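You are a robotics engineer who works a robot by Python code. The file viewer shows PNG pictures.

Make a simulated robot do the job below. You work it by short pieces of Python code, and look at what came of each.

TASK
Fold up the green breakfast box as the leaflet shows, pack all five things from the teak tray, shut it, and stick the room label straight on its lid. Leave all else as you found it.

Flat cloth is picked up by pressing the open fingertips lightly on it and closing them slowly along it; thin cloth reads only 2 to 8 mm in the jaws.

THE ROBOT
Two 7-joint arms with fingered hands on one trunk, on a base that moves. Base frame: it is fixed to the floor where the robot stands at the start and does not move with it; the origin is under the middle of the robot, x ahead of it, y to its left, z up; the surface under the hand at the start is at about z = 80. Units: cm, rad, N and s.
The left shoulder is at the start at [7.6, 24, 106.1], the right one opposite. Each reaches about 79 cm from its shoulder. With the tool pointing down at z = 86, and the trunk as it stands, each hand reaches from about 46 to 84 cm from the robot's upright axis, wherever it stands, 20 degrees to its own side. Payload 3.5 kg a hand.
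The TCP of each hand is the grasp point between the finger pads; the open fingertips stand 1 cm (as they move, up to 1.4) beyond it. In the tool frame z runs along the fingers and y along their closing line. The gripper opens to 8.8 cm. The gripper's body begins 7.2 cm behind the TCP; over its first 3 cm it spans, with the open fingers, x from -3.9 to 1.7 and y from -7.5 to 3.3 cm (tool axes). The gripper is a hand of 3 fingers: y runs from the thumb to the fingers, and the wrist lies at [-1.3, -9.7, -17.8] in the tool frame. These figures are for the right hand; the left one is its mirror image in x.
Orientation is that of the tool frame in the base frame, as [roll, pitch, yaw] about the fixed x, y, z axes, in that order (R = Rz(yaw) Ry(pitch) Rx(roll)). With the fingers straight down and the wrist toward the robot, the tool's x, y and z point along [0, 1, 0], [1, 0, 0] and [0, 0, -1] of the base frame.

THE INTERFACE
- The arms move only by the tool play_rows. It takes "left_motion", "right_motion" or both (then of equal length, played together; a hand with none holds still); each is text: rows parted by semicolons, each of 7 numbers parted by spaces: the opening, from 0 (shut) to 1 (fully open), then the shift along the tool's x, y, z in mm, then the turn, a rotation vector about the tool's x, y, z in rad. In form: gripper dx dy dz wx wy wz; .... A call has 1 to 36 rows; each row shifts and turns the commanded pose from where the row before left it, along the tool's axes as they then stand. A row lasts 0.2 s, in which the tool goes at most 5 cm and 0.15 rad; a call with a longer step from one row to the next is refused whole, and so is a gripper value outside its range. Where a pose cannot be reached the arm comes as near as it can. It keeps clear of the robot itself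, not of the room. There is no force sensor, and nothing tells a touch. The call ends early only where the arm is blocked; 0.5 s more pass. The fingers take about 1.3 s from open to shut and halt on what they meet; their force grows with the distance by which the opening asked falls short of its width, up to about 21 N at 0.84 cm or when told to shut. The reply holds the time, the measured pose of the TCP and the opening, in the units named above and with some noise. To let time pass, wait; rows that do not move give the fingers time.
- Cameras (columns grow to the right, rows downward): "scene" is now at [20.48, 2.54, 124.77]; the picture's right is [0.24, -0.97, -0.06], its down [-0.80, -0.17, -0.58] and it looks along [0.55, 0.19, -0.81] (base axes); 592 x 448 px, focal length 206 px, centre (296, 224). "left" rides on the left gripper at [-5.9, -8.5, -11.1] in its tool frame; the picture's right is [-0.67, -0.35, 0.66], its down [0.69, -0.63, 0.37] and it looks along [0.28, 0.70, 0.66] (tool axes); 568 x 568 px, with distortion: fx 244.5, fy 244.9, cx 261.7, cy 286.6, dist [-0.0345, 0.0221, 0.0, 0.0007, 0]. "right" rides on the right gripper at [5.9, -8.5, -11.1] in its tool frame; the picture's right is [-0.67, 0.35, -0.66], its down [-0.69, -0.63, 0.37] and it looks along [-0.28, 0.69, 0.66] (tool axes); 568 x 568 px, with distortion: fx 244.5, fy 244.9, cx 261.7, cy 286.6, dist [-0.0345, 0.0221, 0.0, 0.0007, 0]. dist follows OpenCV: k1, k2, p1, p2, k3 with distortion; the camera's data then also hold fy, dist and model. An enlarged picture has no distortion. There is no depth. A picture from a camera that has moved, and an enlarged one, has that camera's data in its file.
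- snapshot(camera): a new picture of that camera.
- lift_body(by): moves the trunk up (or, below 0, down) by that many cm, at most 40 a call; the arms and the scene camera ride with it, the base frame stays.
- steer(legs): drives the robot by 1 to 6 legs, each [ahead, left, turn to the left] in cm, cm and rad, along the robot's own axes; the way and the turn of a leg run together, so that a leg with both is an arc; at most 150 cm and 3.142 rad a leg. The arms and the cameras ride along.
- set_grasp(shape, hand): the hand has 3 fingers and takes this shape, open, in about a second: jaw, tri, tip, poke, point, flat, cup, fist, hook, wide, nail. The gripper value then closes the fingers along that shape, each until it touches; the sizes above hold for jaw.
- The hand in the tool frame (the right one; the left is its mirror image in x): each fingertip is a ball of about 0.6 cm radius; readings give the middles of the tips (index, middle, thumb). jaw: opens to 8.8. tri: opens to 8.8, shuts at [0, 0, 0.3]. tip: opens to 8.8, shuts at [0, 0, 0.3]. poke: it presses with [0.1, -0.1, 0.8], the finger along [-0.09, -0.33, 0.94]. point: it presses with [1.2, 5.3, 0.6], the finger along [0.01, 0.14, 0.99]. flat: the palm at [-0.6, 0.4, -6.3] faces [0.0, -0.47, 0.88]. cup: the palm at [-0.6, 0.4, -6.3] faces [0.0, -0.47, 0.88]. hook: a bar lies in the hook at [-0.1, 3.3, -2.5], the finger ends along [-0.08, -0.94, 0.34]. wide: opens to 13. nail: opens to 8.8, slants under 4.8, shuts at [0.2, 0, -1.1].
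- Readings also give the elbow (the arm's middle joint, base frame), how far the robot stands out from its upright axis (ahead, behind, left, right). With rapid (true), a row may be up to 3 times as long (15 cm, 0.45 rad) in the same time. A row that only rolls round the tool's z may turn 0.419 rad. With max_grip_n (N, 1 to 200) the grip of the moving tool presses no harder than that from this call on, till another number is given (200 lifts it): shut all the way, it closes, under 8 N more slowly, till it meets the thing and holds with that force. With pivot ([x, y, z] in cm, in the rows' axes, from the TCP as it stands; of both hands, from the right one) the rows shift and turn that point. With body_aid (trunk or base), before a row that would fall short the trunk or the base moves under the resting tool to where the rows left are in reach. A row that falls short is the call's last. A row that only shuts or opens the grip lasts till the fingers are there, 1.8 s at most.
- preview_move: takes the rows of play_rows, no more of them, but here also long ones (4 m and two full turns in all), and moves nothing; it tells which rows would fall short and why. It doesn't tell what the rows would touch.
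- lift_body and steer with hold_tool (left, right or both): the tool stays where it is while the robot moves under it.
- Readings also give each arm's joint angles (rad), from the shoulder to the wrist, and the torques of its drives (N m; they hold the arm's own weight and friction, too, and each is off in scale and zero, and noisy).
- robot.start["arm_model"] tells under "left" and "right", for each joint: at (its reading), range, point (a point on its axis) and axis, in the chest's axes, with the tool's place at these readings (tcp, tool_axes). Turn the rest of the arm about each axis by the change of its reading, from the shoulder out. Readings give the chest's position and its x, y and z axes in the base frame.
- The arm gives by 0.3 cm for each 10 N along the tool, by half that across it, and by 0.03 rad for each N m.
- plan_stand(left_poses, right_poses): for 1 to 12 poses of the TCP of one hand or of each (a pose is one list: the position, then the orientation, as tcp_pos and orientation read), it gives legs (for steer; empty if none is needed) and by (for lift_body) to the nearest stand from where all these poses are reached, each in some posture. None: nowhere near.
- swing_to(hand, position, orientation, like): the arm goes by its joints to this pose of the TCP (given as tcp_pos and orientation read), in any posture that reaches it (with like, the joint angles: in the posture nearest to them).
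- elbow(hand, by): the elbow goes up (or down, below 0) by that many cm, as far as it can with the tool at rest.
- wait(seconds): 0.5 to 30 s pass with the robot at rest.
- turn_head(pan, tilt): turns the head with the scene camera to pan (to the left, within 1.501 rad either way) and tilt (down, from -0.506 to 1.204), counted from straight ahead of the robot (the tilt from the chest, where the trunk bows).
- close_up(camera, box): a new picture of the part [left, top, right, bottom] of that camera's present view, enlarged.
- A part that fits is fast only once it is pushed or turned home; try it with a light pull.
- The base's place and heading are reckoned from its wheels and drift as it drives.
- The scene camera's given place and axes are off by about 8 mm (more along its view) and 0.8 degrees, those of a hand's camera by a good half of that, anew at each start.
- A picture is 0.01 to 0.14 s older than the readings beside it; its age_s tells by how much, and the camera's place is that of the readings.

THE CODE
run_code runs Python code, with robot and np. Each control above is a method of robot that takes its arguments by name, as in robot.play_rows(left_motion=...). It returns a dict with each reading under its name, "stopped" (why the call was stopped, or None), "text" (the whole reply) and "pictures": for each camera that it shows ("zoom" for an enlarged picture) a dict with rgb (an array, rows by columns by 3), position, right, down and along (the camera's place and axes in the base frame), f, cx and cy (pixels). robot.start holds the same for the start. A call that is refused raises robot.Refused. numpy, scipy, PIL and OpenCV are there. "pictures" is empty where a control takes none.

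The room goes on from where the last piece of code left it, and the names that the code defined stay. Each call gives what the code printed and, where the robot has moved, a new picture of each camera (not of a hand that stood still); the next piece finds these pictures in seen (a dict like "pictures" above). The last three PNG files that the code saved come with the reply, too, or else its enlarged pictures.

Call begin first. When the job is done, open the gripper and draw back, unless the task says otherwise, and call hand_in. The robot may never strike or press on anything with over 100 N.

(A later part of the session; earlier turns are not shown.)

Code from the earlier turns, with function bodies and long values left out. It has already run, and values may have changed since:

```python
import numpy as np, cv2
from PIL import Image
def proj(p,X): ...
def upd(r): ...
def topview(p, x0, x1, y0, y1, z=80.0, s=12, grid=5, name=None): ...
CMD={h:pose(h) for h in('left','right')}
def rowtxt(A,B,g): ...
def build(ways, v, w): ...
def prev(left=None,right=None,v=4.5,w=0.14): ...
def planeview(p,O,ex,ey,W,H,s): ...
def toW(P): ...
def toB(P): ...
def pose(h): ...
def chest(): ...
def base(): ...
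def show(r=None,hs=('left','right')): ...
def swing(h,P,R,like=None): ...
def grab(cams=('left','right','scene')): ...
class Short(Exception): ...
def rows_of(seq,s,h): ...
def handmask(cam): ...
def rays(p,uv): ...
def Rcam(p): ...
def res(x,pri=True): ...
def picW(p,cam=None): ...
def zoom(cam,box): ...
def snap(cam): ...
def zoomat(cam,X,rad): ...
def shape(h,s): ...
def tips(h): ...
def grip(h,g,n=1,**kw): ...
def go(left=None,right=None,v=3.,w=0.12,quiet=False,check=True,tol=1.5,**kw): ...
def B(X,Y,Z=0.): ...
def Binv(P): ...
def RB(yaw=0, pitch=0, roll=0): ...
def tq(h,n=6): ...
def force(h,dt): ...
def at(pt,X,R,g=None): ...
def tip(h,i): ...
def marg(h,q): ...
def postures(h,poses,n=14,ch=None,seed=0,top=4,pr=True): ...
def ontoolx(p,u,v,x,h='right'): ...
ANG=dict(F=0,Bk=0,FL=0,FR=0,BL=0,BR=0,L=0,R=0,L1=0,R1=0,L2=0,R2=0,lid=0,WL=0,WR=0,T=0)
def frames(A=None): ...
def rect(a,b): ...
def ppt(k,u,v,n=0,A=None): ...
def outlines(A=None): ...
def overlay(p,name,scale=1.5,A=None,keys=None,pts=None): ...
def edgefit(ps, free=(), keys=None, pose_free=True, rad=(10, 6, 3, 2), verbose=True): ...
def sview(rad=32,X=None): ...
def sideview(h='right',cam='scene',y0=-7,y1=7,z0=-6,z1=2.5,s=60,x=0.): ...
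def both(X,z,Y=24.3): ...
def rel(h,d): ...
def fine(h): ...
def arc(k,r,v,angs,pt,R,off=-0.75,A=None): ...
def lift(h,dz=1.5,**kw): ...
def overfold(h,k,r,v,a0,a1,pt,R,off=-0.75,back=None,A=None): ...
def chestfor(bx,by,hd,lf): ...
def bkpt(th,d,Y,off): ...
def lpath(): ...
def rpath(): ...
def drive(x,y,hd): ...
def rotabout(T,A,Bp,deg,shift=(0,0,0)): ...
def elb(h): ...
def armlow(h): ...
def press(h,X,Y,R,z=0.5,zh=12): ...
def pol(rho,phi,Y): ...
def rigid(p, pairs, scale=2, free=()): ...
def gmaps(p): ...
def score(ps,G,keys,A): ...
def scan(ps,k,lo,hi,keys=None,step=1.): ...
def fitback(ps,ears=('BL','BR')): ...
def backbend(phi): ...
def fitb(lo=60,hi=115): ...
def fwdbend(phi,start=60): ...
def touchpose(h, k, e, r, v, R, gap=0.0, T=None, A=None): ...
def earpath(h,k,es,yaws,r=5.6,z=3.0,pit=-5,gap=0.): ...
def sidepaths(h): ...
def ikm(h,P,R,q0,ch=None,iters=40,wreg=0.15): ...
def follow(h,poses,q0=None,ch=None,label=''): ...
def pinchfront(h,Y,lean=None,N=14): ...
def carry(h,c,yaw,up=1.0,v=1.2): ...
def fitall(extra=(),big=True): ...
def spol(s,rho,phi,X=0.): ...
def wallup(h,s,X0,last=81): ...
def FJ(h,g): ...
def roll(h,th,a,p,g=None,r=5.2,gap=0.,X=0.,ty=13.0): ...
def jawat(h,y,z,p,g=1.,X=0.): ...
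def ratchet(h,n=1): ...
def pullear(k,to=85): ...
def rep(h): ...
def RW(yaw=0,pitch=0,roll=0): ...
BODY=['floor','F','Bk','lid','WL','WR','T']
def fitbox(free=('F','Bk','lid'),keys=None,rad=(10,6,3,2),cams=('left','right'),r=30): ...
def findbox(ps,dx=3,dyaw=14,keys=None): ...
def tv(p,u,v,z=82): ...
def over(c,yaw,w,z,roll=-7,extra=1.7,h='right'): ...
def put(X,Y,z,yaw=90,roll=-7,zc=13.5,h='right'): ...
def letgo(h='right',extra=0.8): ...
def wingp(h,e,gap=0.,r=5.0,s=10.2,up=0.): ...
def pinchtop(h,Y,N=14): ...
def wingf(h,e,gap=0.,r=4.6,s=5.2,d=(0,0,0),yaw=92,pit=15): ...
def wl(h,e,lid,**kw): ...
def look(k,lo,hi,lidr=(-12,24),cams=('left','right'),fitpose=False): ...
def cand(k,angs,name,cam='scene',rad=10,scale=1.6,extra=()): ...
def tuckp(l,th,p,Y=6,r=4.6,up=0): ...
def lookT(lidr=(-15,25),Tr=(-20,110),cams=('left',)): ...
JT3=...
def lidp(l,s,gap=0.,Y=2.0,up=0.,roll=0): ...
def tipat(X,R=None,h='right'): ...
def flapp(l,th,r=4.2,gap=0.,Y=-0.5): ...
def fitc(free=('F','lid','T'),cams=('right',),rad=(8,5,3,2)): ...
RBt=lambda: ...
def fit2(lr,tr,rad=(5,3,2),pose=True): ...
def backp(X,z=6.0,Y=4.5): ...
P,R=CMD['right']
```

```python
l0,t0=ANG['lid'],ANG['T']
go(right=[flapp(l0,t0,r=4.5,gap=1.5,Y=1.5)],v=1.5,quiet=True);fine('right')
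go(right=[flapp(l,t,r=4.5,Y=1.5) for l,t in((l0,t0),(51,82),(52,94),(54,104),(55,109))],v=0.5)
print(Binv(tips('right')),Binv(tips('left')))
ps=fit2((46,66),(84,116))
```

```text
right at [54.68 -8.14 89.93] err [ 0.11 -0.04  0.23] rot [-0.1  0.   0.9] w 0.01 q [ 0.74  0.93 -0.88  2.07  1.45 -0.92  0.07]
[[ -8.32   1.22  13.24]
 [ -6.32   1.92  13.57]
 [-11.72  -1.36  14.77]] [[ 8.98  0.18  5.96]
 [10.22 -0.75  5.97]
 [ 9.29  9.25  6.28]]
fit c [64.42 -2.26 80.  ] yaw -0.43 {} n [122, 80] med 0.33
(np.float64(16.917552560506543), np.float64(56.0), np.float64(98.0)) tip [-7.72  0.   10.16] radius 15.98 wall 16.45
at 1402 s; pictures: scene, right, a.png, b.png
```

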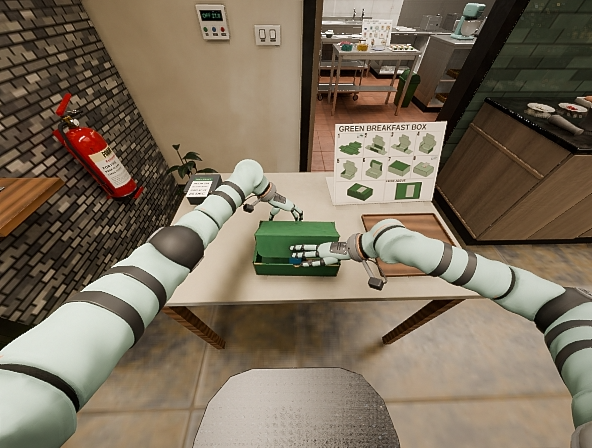

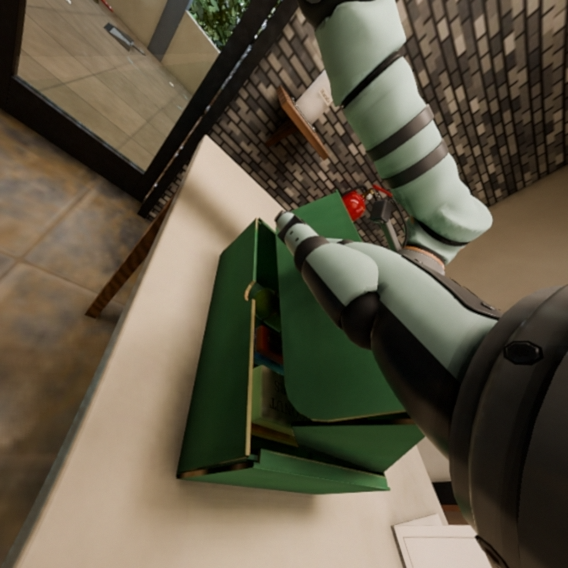

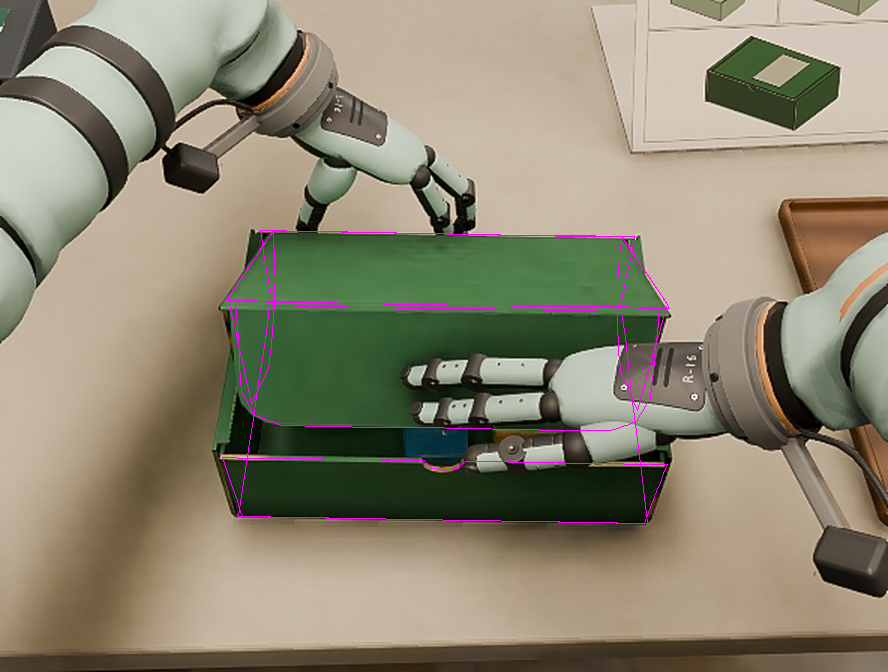

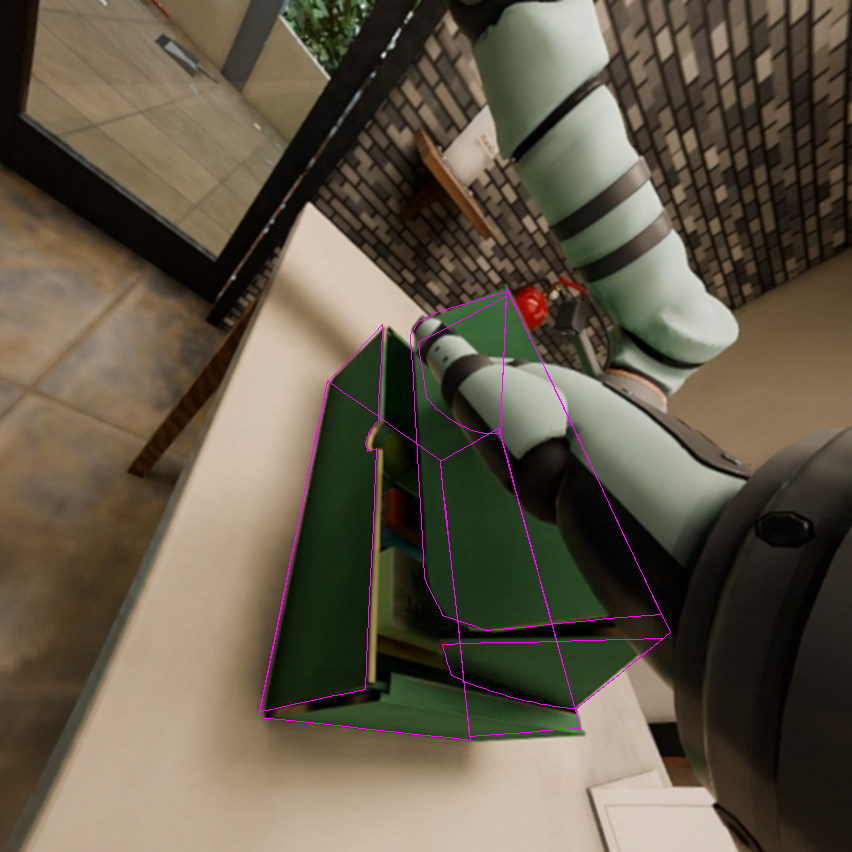

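```python
go(right=[flapp(l,t,r=4.5,Y=1.5) for l,t in((56,113),(59,113),(61.5,113))],v=0.4)
print(Binv(tips('right')))
ps=fit2((56,70),(90,116))
Zr=zoomat('right',B(-8,-8,8),6);Zs=zoomat('scene',B(-8,4,8),9)
Image.fromarray(np.asarray(Zr['rgb']).astype(np.uint8)).save('c.png')
```

```text
right at [54.65 -8.12 88.13] err [0.11 0.05 0.19] rot [ 0.  -0.3  0.8] w 0.01 q [ 0.7   0.91 -0.89  2.05  1.41 -0.89  0.03]
[[ -8.5    1.18  11.3 ]
 [ -6.42   1.77  11.63]
 [-11.9   -1.28  12.97]]
fit c [64.44 -2.34 80.  ] yaw -0.57 {} n [117, 80] med 0.32
(np.float64(18.059942051554277), np.float64(64.0), np.float64(94.0)) tip [-8.36  0.    8.12] radius 16.45 wall 16.45
at 1409 s; pictures: scene, right, a.png, b.png, c.png
```

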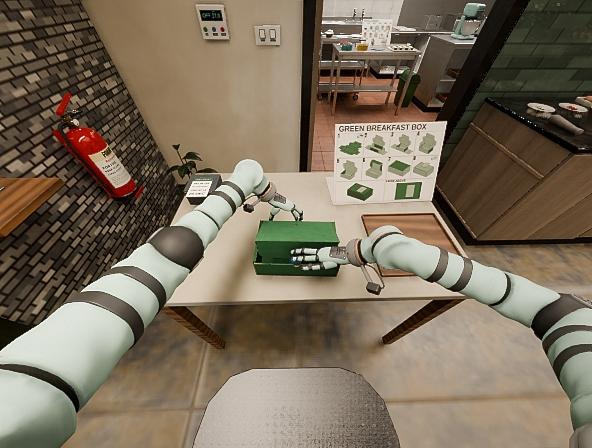

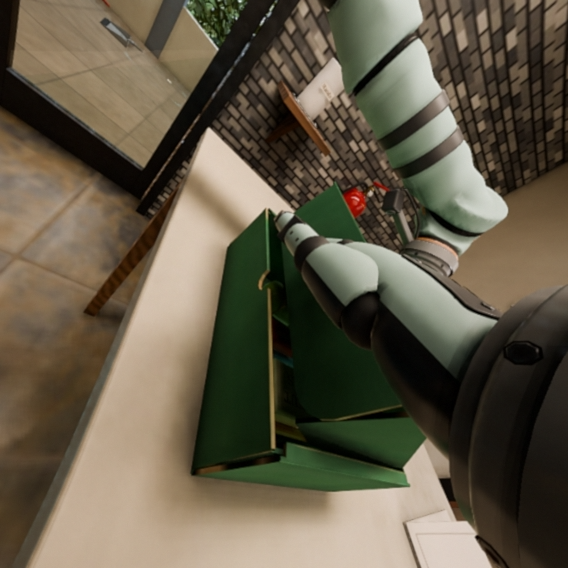

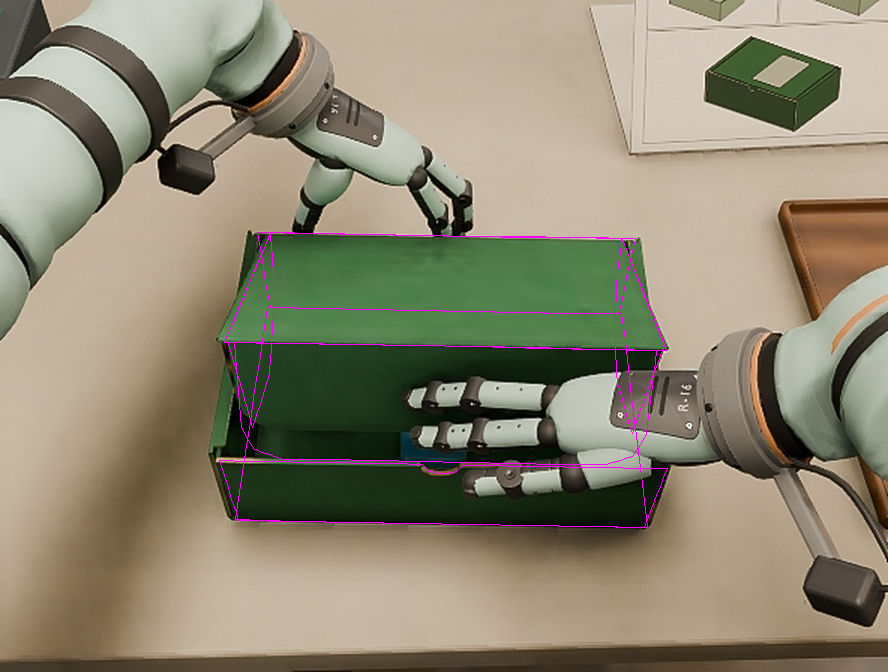

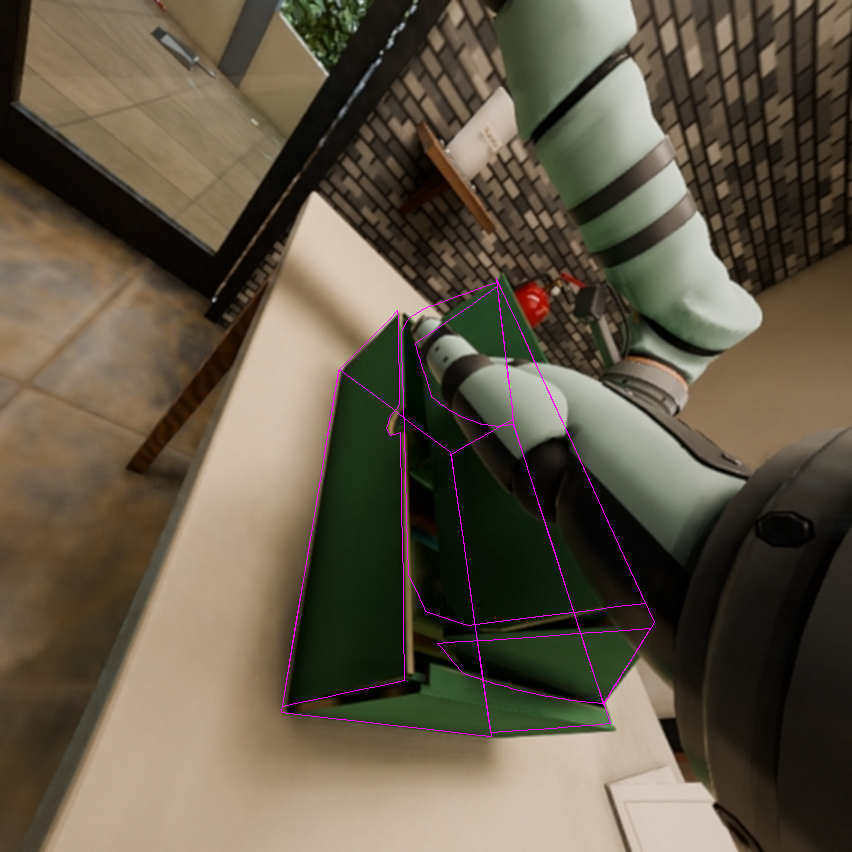

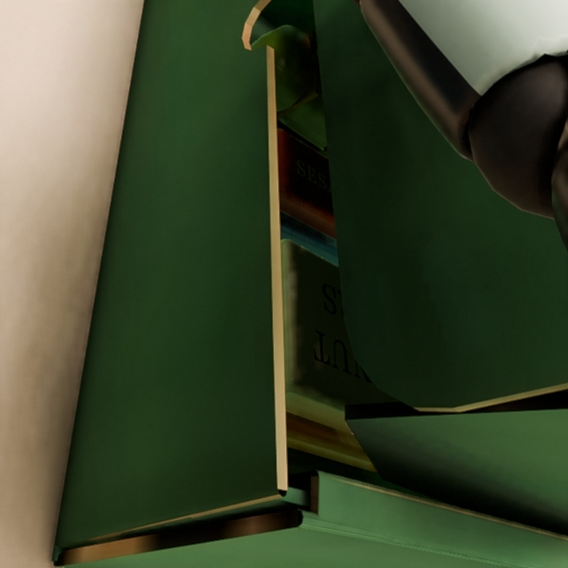

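```python
go(right=[flapp(l,t,r=4.5,Y=1.5) for l,t in((64,111),(67,110),(69,109))],v=0.4)
print(Binv(tips('right')))
Zr=zoomat('right',B(-8,-8,8),6);Zs=zoomat('scene',B(-6,0,8),14)
```

```text
right at [54.03 -8.41 86.06] err [ 0.08 -0.19 -0.01] rot [ 0.1 -0.2  0.4] w 0.01 q [ 0.66  0.9  -0.9   2.03  1.36 -0.86  0.01]
[[ -8.98   0.98   9.38]
 [ -6.84   1.5    9.7 ]
 [-12.48  -1.52  10.91]]
at 1413 s; pictures: scene, right, 1805_zoom.png, 1807_zoom.png
```

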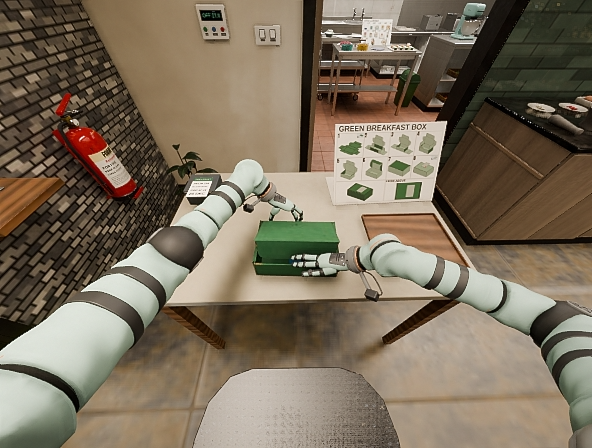

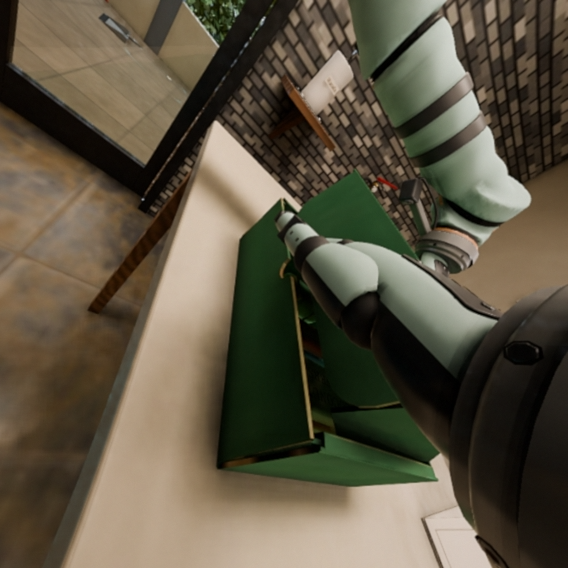

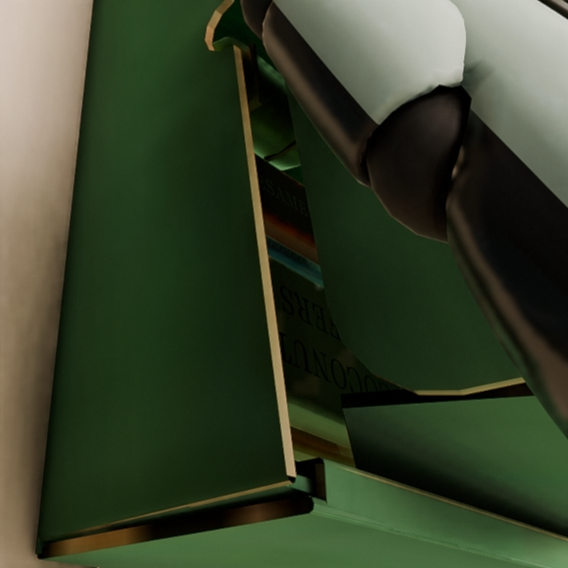

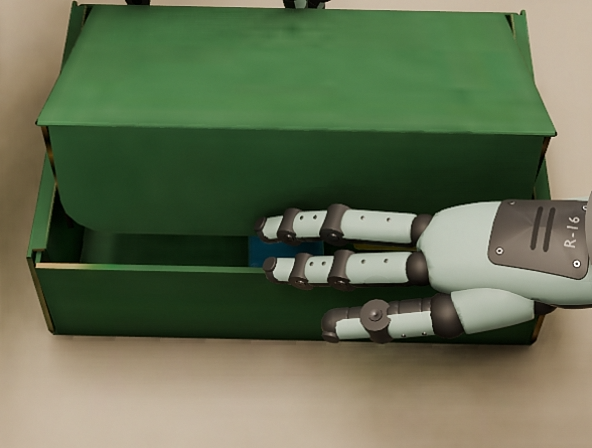

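```python
def manual(p,crease,tipv,Yc=5):
    ls=np.arange(40,95,0.25);v=np.array([proj(p,ppt('lid',15.3,Yc,-0.15,{'lid':l}))[0] for l in ls]);l=ls[np.abs(v[:,1]-crease).argmin()]
    out=[l]
    if tipv:
        ts=np.arange(70,125,0.5);w=np.array([proj(p,ppt('T',7.2,Yc,-0.15,{'lid':l,'T':t}))[0] for t in ts]);t=ts[np.abs(w[:,1]-tipv).argmin()];out+=[t,Binv(ppt('T',7.2,0,0,{'lid':l,'T':t}))]
    print(out,proj(p,ppt('F',7.7,-Yc))[0],proj(p,ppt('lid',0,Yc))[0])
manual(Zs,127,234)
print(Zs['position'])
```

```text
[np.float64(63.75), np.float64(110.5), array([-6.36,  0.  ,  7.65])] [189.31 267.12] [209.82   3.58]
[ 26.96  -1.69 139.19]
at 1413 s; pictures: none, as the robot has not moved
```

```python
Ix=pose('left')[0]+pose('left')[1]@JT3['left'][0];Ic=CMD['left'][0]+CMD['left'][1]@JT3['left'][0];print(Binv(Ix),Binv(Ic))
def thp(yaw,pit): return at(JT3['left'][0],Ic+[0,0,0.3],RB(yaw,pit),1.0)
for a in((-90,-32),(-55,-32),(-55,-23)): P,R,_=thp(*a);print(a,Binv(P+JT3['left']@R.T).round(2).tolist())
go(left=[thp(-90,-16),thp(-88,-32),thp(-55,-32)],v=1.0,w=0.08);print(Binv(tips('left')))
Zs=zoomat('scene',B(-2,0,8),16)
```

```text
[ 8.65 -0.37  6.06] [ 8.71 -0.11  6.  ]
(-90, -32) [[8.71, -0.11, 6.3], [10.11, -0.21, 6.18], [8.91, 8.24, 11.63]]
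(-55, -32) [[8.71, -0.11, 6.3], [9.92, 0.61, 6.18], [4.09, 6.84, 11.63]]
(-55, -23) [[8.71, -0.11, 6.3], [9.93, 0.6, 6.2], [3.67, 7.44, 10.26]]
left at [71.19  1.02 89.12] err [-0.1  -0.05  0.01] rot [-3.2 -0.3 -0.1] w 7.88 q [ 1.34  0.14 -0.77  0.67  1.55 -1.77  0.21]
[[ 8.32  0.11  6.66]
 [ 9.75  0.41  6.31]
 [ 4.25  7.07 11.43]]
at 1420 s; pictures: scene, left, 1812_zoom.png
```

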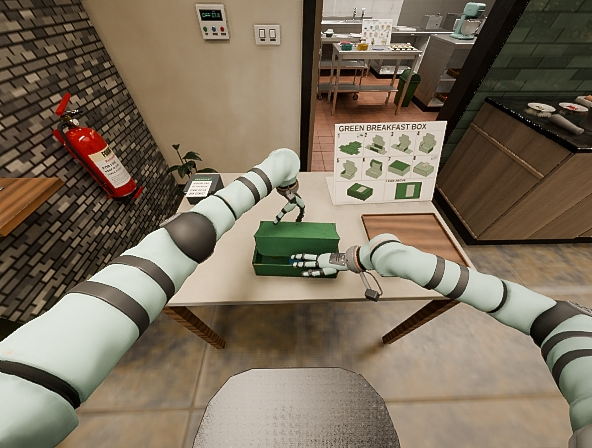

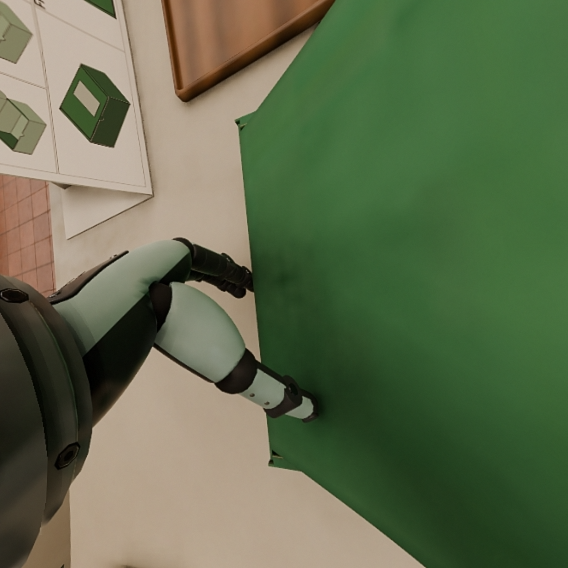

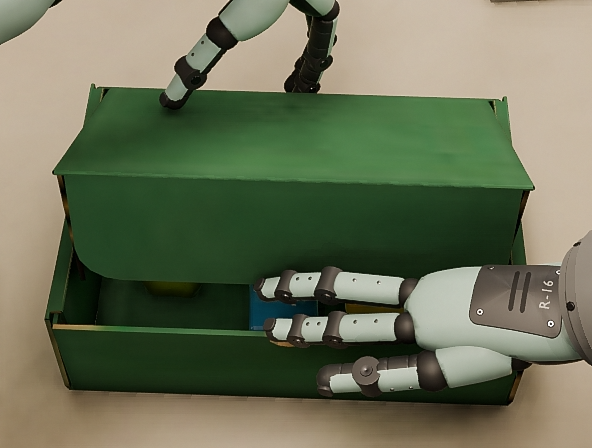

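```python
manual(Zs,181,282)
Ic=Ic+[0.25,0,-0.2]
P,R=CMD['right']
go(left=[thp(-55,-27),thp(-55,-21)],right=[(P+[-0.4,0,0.1],R),(P+[-0.7,0,0.1],R)],v=0.4,w=0.04);print(Binv(tips('left')))
Zs=zoomat('scene',B(-2,0,8),16);Zr=zoomat('right',B(-8,-8,8),6)
```

```text
[np.float64(60.5), np.float64(113.5), array([-5.98, -0.  ,  8.42])] [194.84 326.42] [213.71  84.99]
left at [71.07  1.22 88.27] err [-0.21 -0.23  0.18] rot [-2.9 -0.4 -0.3] w 8.04 q [ 1.2   0.28 -0.77  0.98  1.51 -1.62  0.22]
right at [53.41 -8.36 86.26] err [ 0.16 -0.14  0.09] rot [-0.2 -0.1  0.5] w 0.01 q [ 0.65  0.9  -0.91  2.05  1.35 -0.87  0.03]
[[8.33 0.17 6.45]
 [9.9  0.26 6.29]
 [3.73 7.6  9.75]]
at 1424 s; pictures: scene, right, left, 1817_zoom.png, 1819_zoom.png
```

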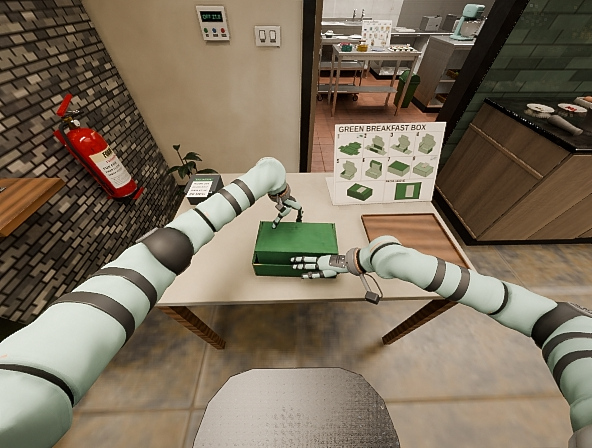

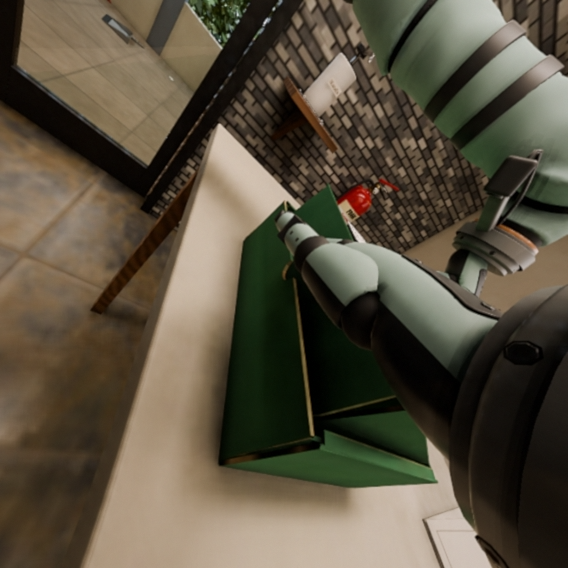

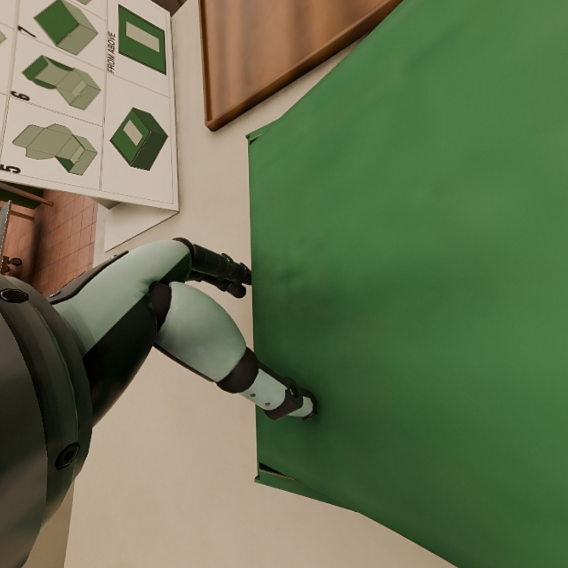

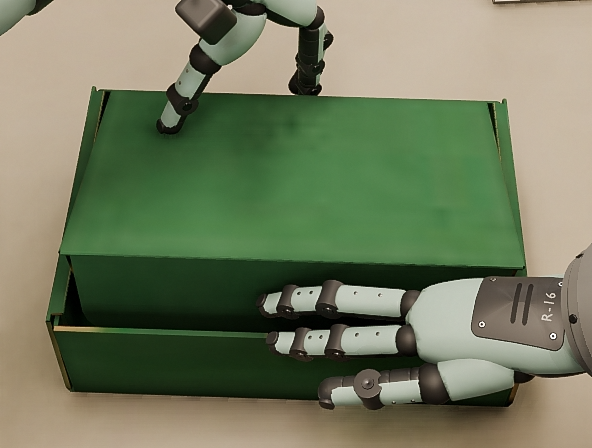

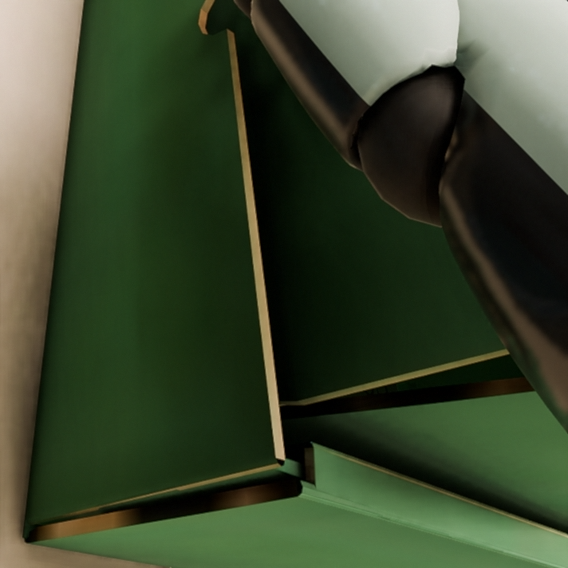

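```python
P,R=CMD['right']
go(right=[(P+[-1.5,0,0.4],R),(P+[-3,0,2],R),(P+[-2,-2,7],R)],v=0.8,quiet=True)
Zs=zoomat('scene',B(-2,0,8),16);Zr=zoomat('right',B(-4,-8,8),10)
```

```text
at 1430 s; pictures: scene, right, 1824_zoom.png, 1826_zoom.png
```

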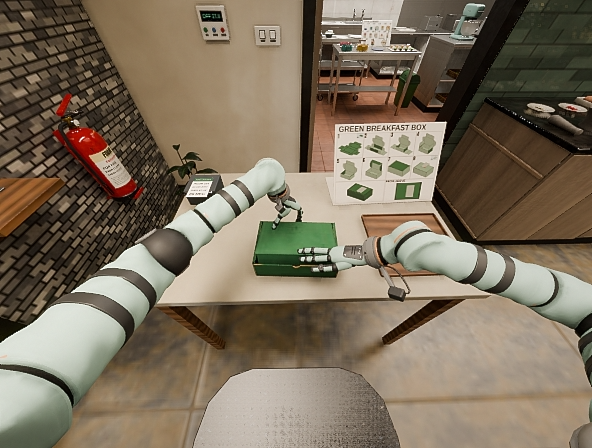

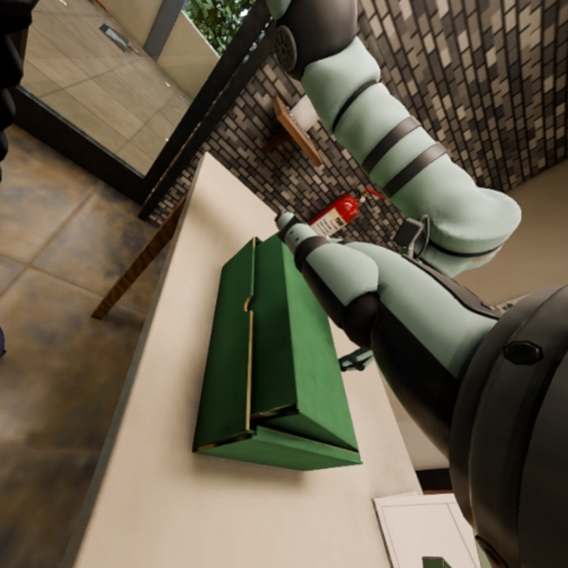

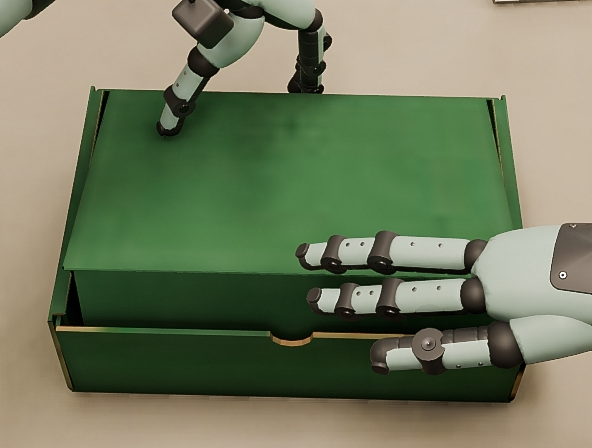

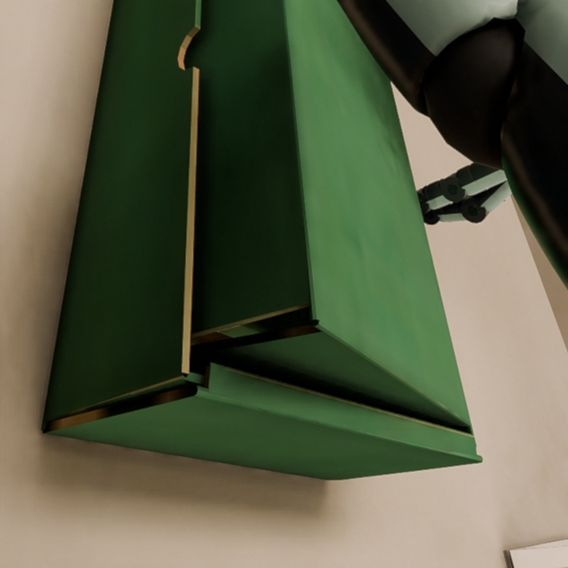

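```python
Rp=RB(80,0)
go(right=[tipat(B(-3.5,0,15),Rp),tipat(B(-3.8,0,11.5),Rp)],v=1.2,quiet=True)
go(right=[tipat(B(-4.0,0,8.3),Rp)],v=0.5);print(Binv(tips('right')))
P,R=CMD['left'];go(left=[(P+[0.8,0,2],R),(P+[0.8,0,6],R),(B(0,24,18),RB(-60,0))],v=1.5,quiet=True)
Zs=zoomat('scene',B(-2,0,8),16);Zr=zoomat('right',B(-4,-8,8),10);Zl=zoomat('left',B(-2,8,8),12)
```

```text
right at [ 58.22 -10.74  87.22] err [ 0.21 -0.15  0.17] rot [0.1 0.1 0.4] w 0.01 q [ 0.9   0.89 -0.98  1.83  1.7  -1.11 -0.13]
[[-5.73 -0.23  9.35]
 [-3.73  0.19  8.81]
 [-8.72 -3.22 11.18]]
left wanted [64.68 21.66 98.  ] is [64.36 22.15 96.4 ]
Traceback (most recent call last):
  File "code177", line 4, in <module>
    P,R=CMD['left'];go(left=[(P+[0.8,0,2],R),(P+[0.8,0,6],R),(B(0,24,18),RB(-60,0))],v=1.5,quiet=True)
                    ~~^^^^^^^^^^^^^^^^^^^^^^^^^^^^^^^^^^^^^^^^^^^^^^^^^^^^^^^^^^^^^^^^^^^^^^^^^^^^^^^^
  File "code24", line 19, in go
    raise Short(f"stopped {r['stopped']} off {bad}")
Short: stopped None off ['left']
at 1442 s; pictures: scene, right, left
```

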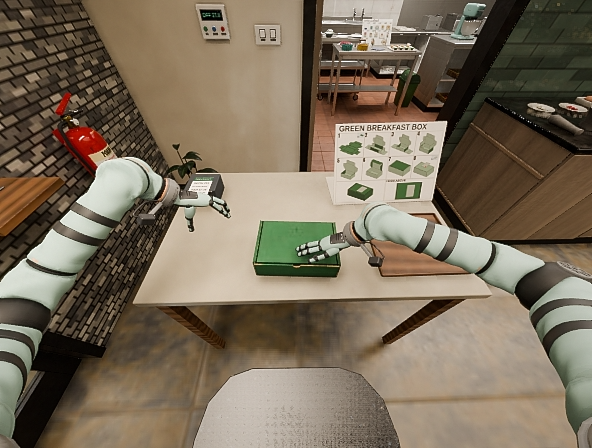

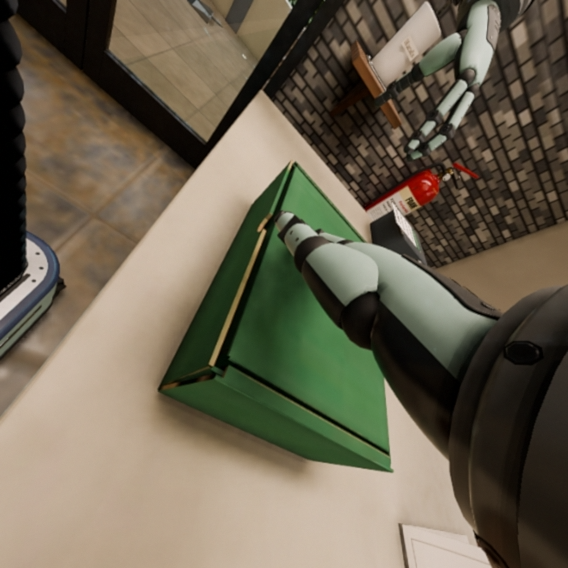

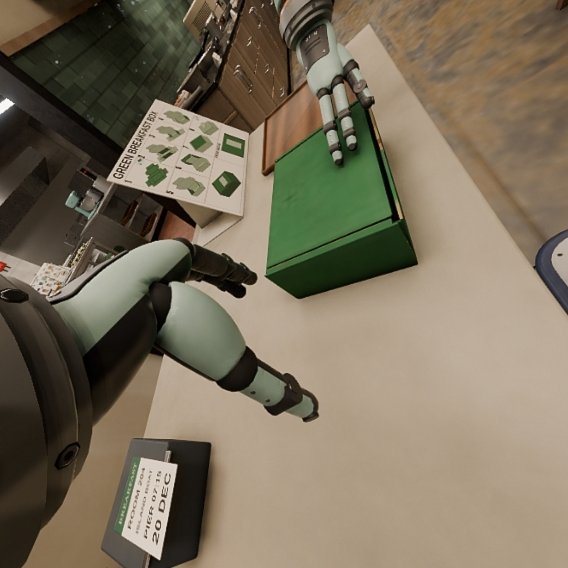

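```python
lift('right',6,v=1.5)
Zr=zoomat('right',B(-4,-8,8),10)
go(right=[(B(-6,-3,16),RB(88,0))],quiet=True);shape('right','jaw')
go(right=[(B(-5.6,-0.5,11.5),RB(88,1))],quiet=True);fine('right')
for z in(9.3,8.9,8.6,8.3):
    go(right=[(B(-5.6,-0.5,z),RB(88,1))],v=0.4,quiet=True);print(z,Binv(pose('right')[0]).round(2),Binv(tips('right'))[:,2].round(2))
    if Binv(pose('right')[0])[2]-z>0.4: break
Zr=zoomat('right',B(-4,-8,8),10);Zl=zoomat('left',B(-2,8,8),12)
```

```text
right jaw [[0.55, 5.23, 0.15], [-0.9, 5.14, 0.36], [0.82, -4.35, 0.33]] 8.17
9.3 [-5.45 -0.43  9.3 ] [9.19 9.05 9.1 ]
8.9 [-5.4  -0.55  8.77] [8.67 8.54 8.52]
8.6 [-5.47 -0.43  8.62] [8.51 8.38 8.38]
8.3 [-5.44 -0.41  8.52] [8.44 8.31 8.25]
at 1456 s; pictures: scene, right, 1838_zoom.png, 1855_zoom.png, 1857_zoom.png
```

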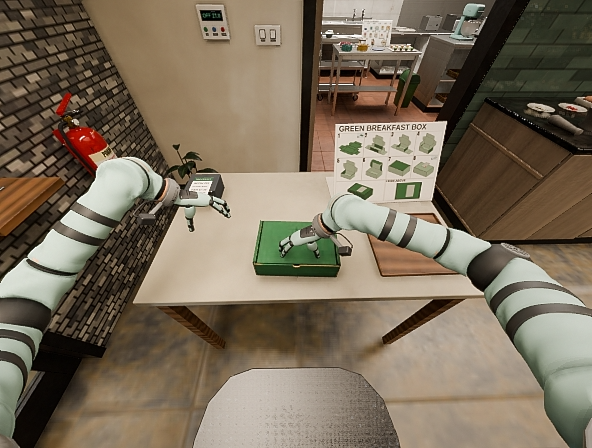

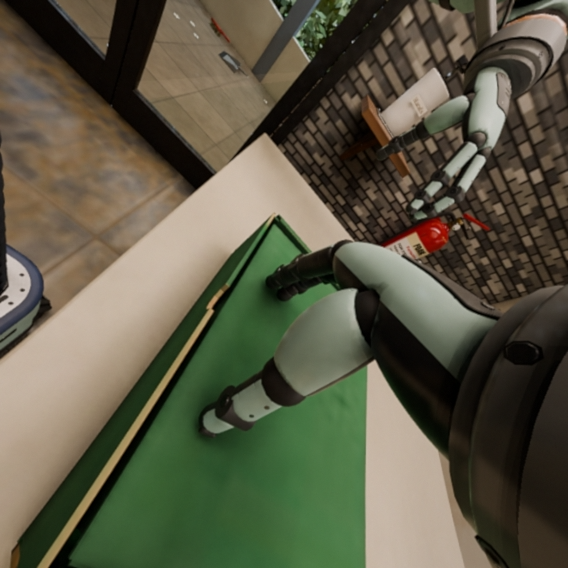

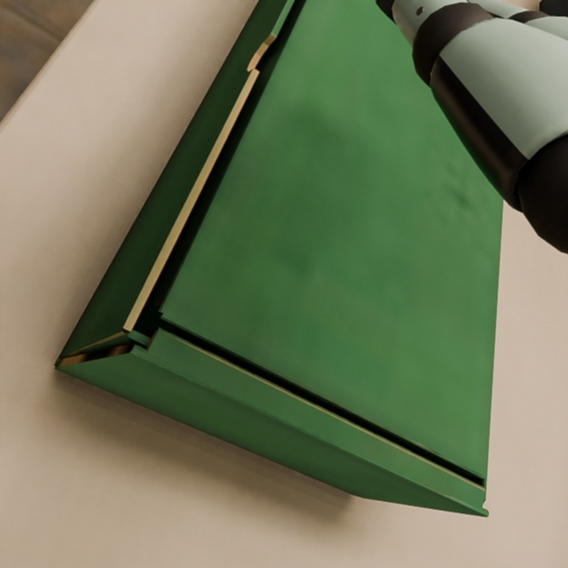

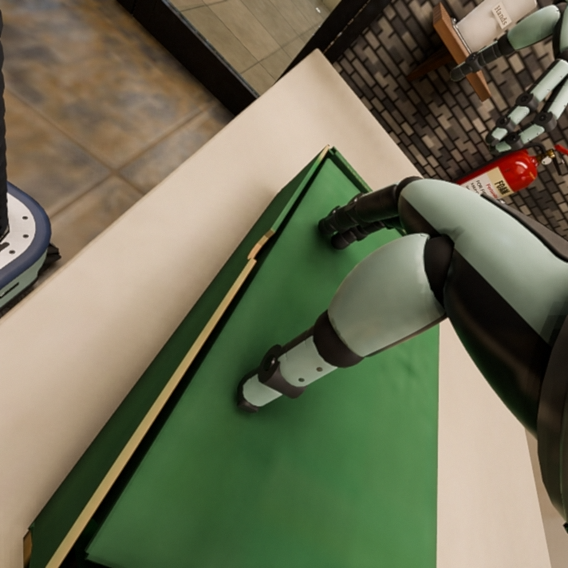

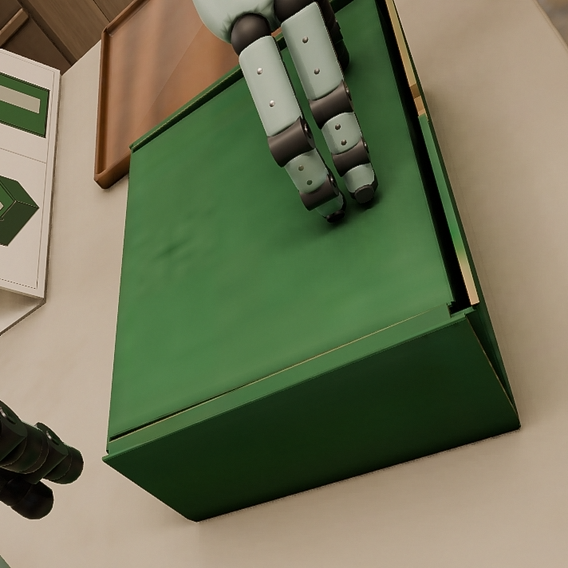

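```python
lift('right',2,v=0.8);go(right=[(B(-4,-24,14),RB(80,8))],quiet=True)
upd(robot.wait(seconds=4))
ANG.update(lid=91,T=88,Bk=89,WL=95,WR=96)
ps=[sview(20,B(0,0,5)),snap('right'),snap('left')]
edgefit(ps,free=('F',),keys=['floor','F','lid'],rad=(6,3,2))
overlay(ps[0],'a.png',1.5,keys=['F','lid','floor'])
Zr=zoomat('right',B(-2,-10,5),11);Zl=zoomat('left',B(-2,10,5),11)
Image.fromarray(np.asarray(Zr['rgb']).astype(np.uint8)).save('b.png');Image.fromarray(np.asarray(Zl['rgb']).astype(np.uint8)).save('c.png')
```

```text
fit c [64.11 -2.26 80.  ] yaw -0.94 {'F': np.float64(91.1)} n [178, 139, 178] med 0.52
at 1469 s; pictures: scene, right, a.png, b.png, c.png
```

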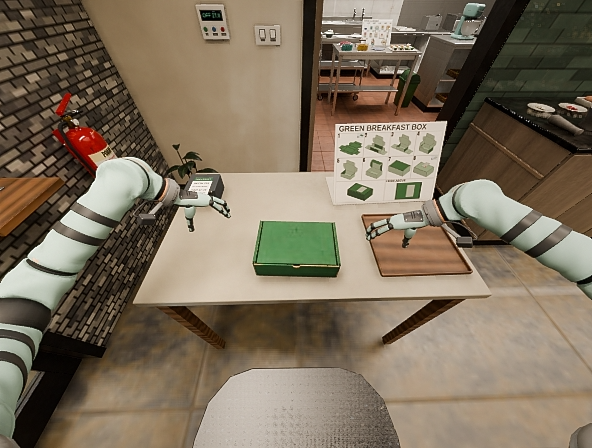

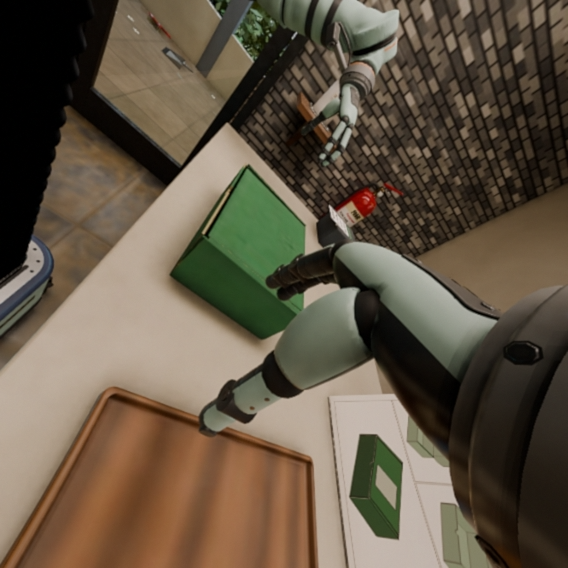

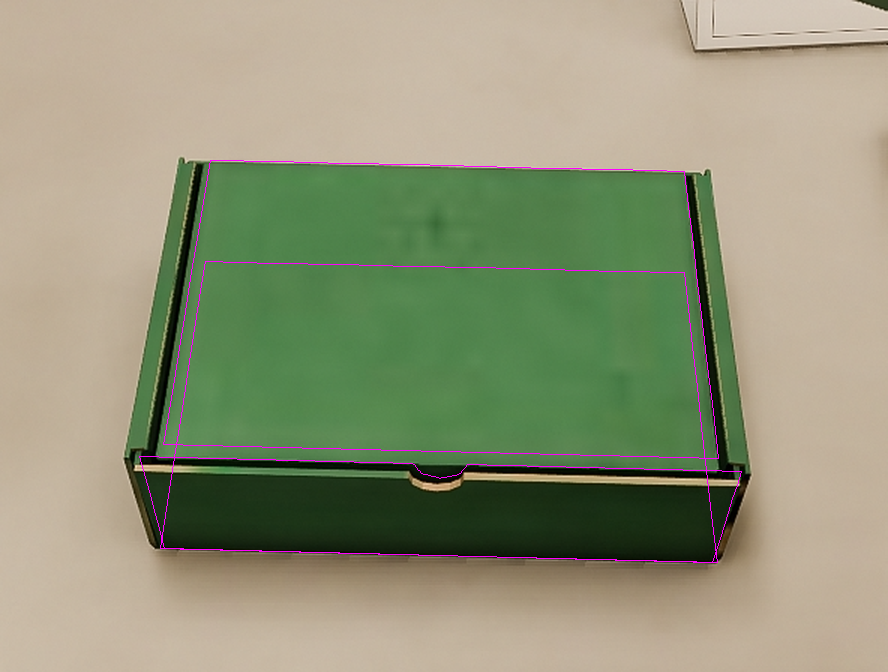

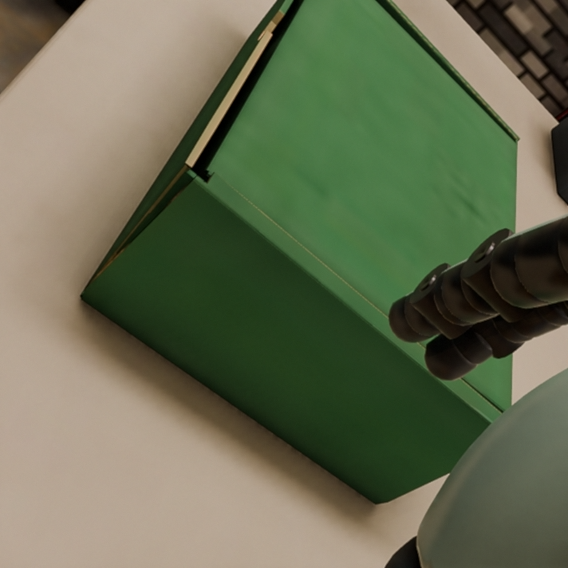

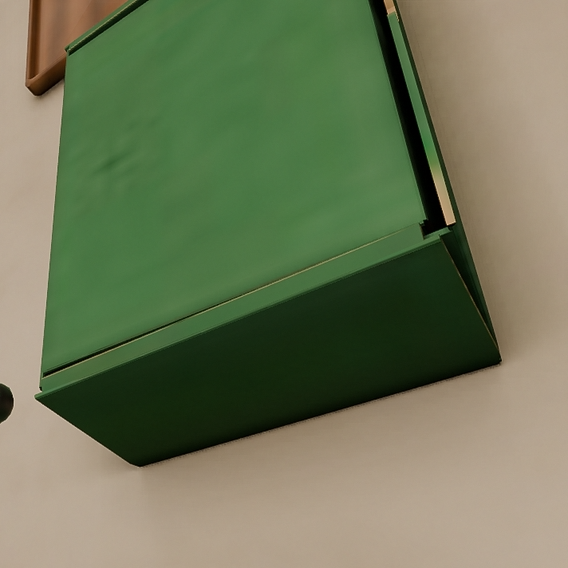

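```python
go(left=[(np.array([66,32,97]),RW(-25,10)),(np.array([77,35,95]),RW(0,20))]);fine('left')
Lc=np.array([90,35.5,87.])
La=zoomat('left',Lc,11);Ls=zoomat('scene',Lc,11)
I1=topview(La,80,103,26,45,z=87,s=30,grid=2);I2=topview(Ls,80,103,26,45,z=87,s=30,grid=2)
I=Image.new('RGB',(1140,690));I.paste(I1,(0,0));I.paste(I2,(570,0));I.save('a.png')
Image.fromarray(np.asarray(La['rgb']).astype(np.uint8)).save('b.png');Image.fromarray(np.asarray(Ls['rgb']).astype(np.uint8)).save('c.png')
```

```text
left at [77.27 35.05 95.44] err [0.27 0.05 0.44] rot [-0.4  0.3 -0.5] w 8.1 q [ 0.6   0.73 -0.1   1.52  0.89 -1.13  0.55]
at 1476 s; pictures: scene, left, a.png, b.png, c.png
```

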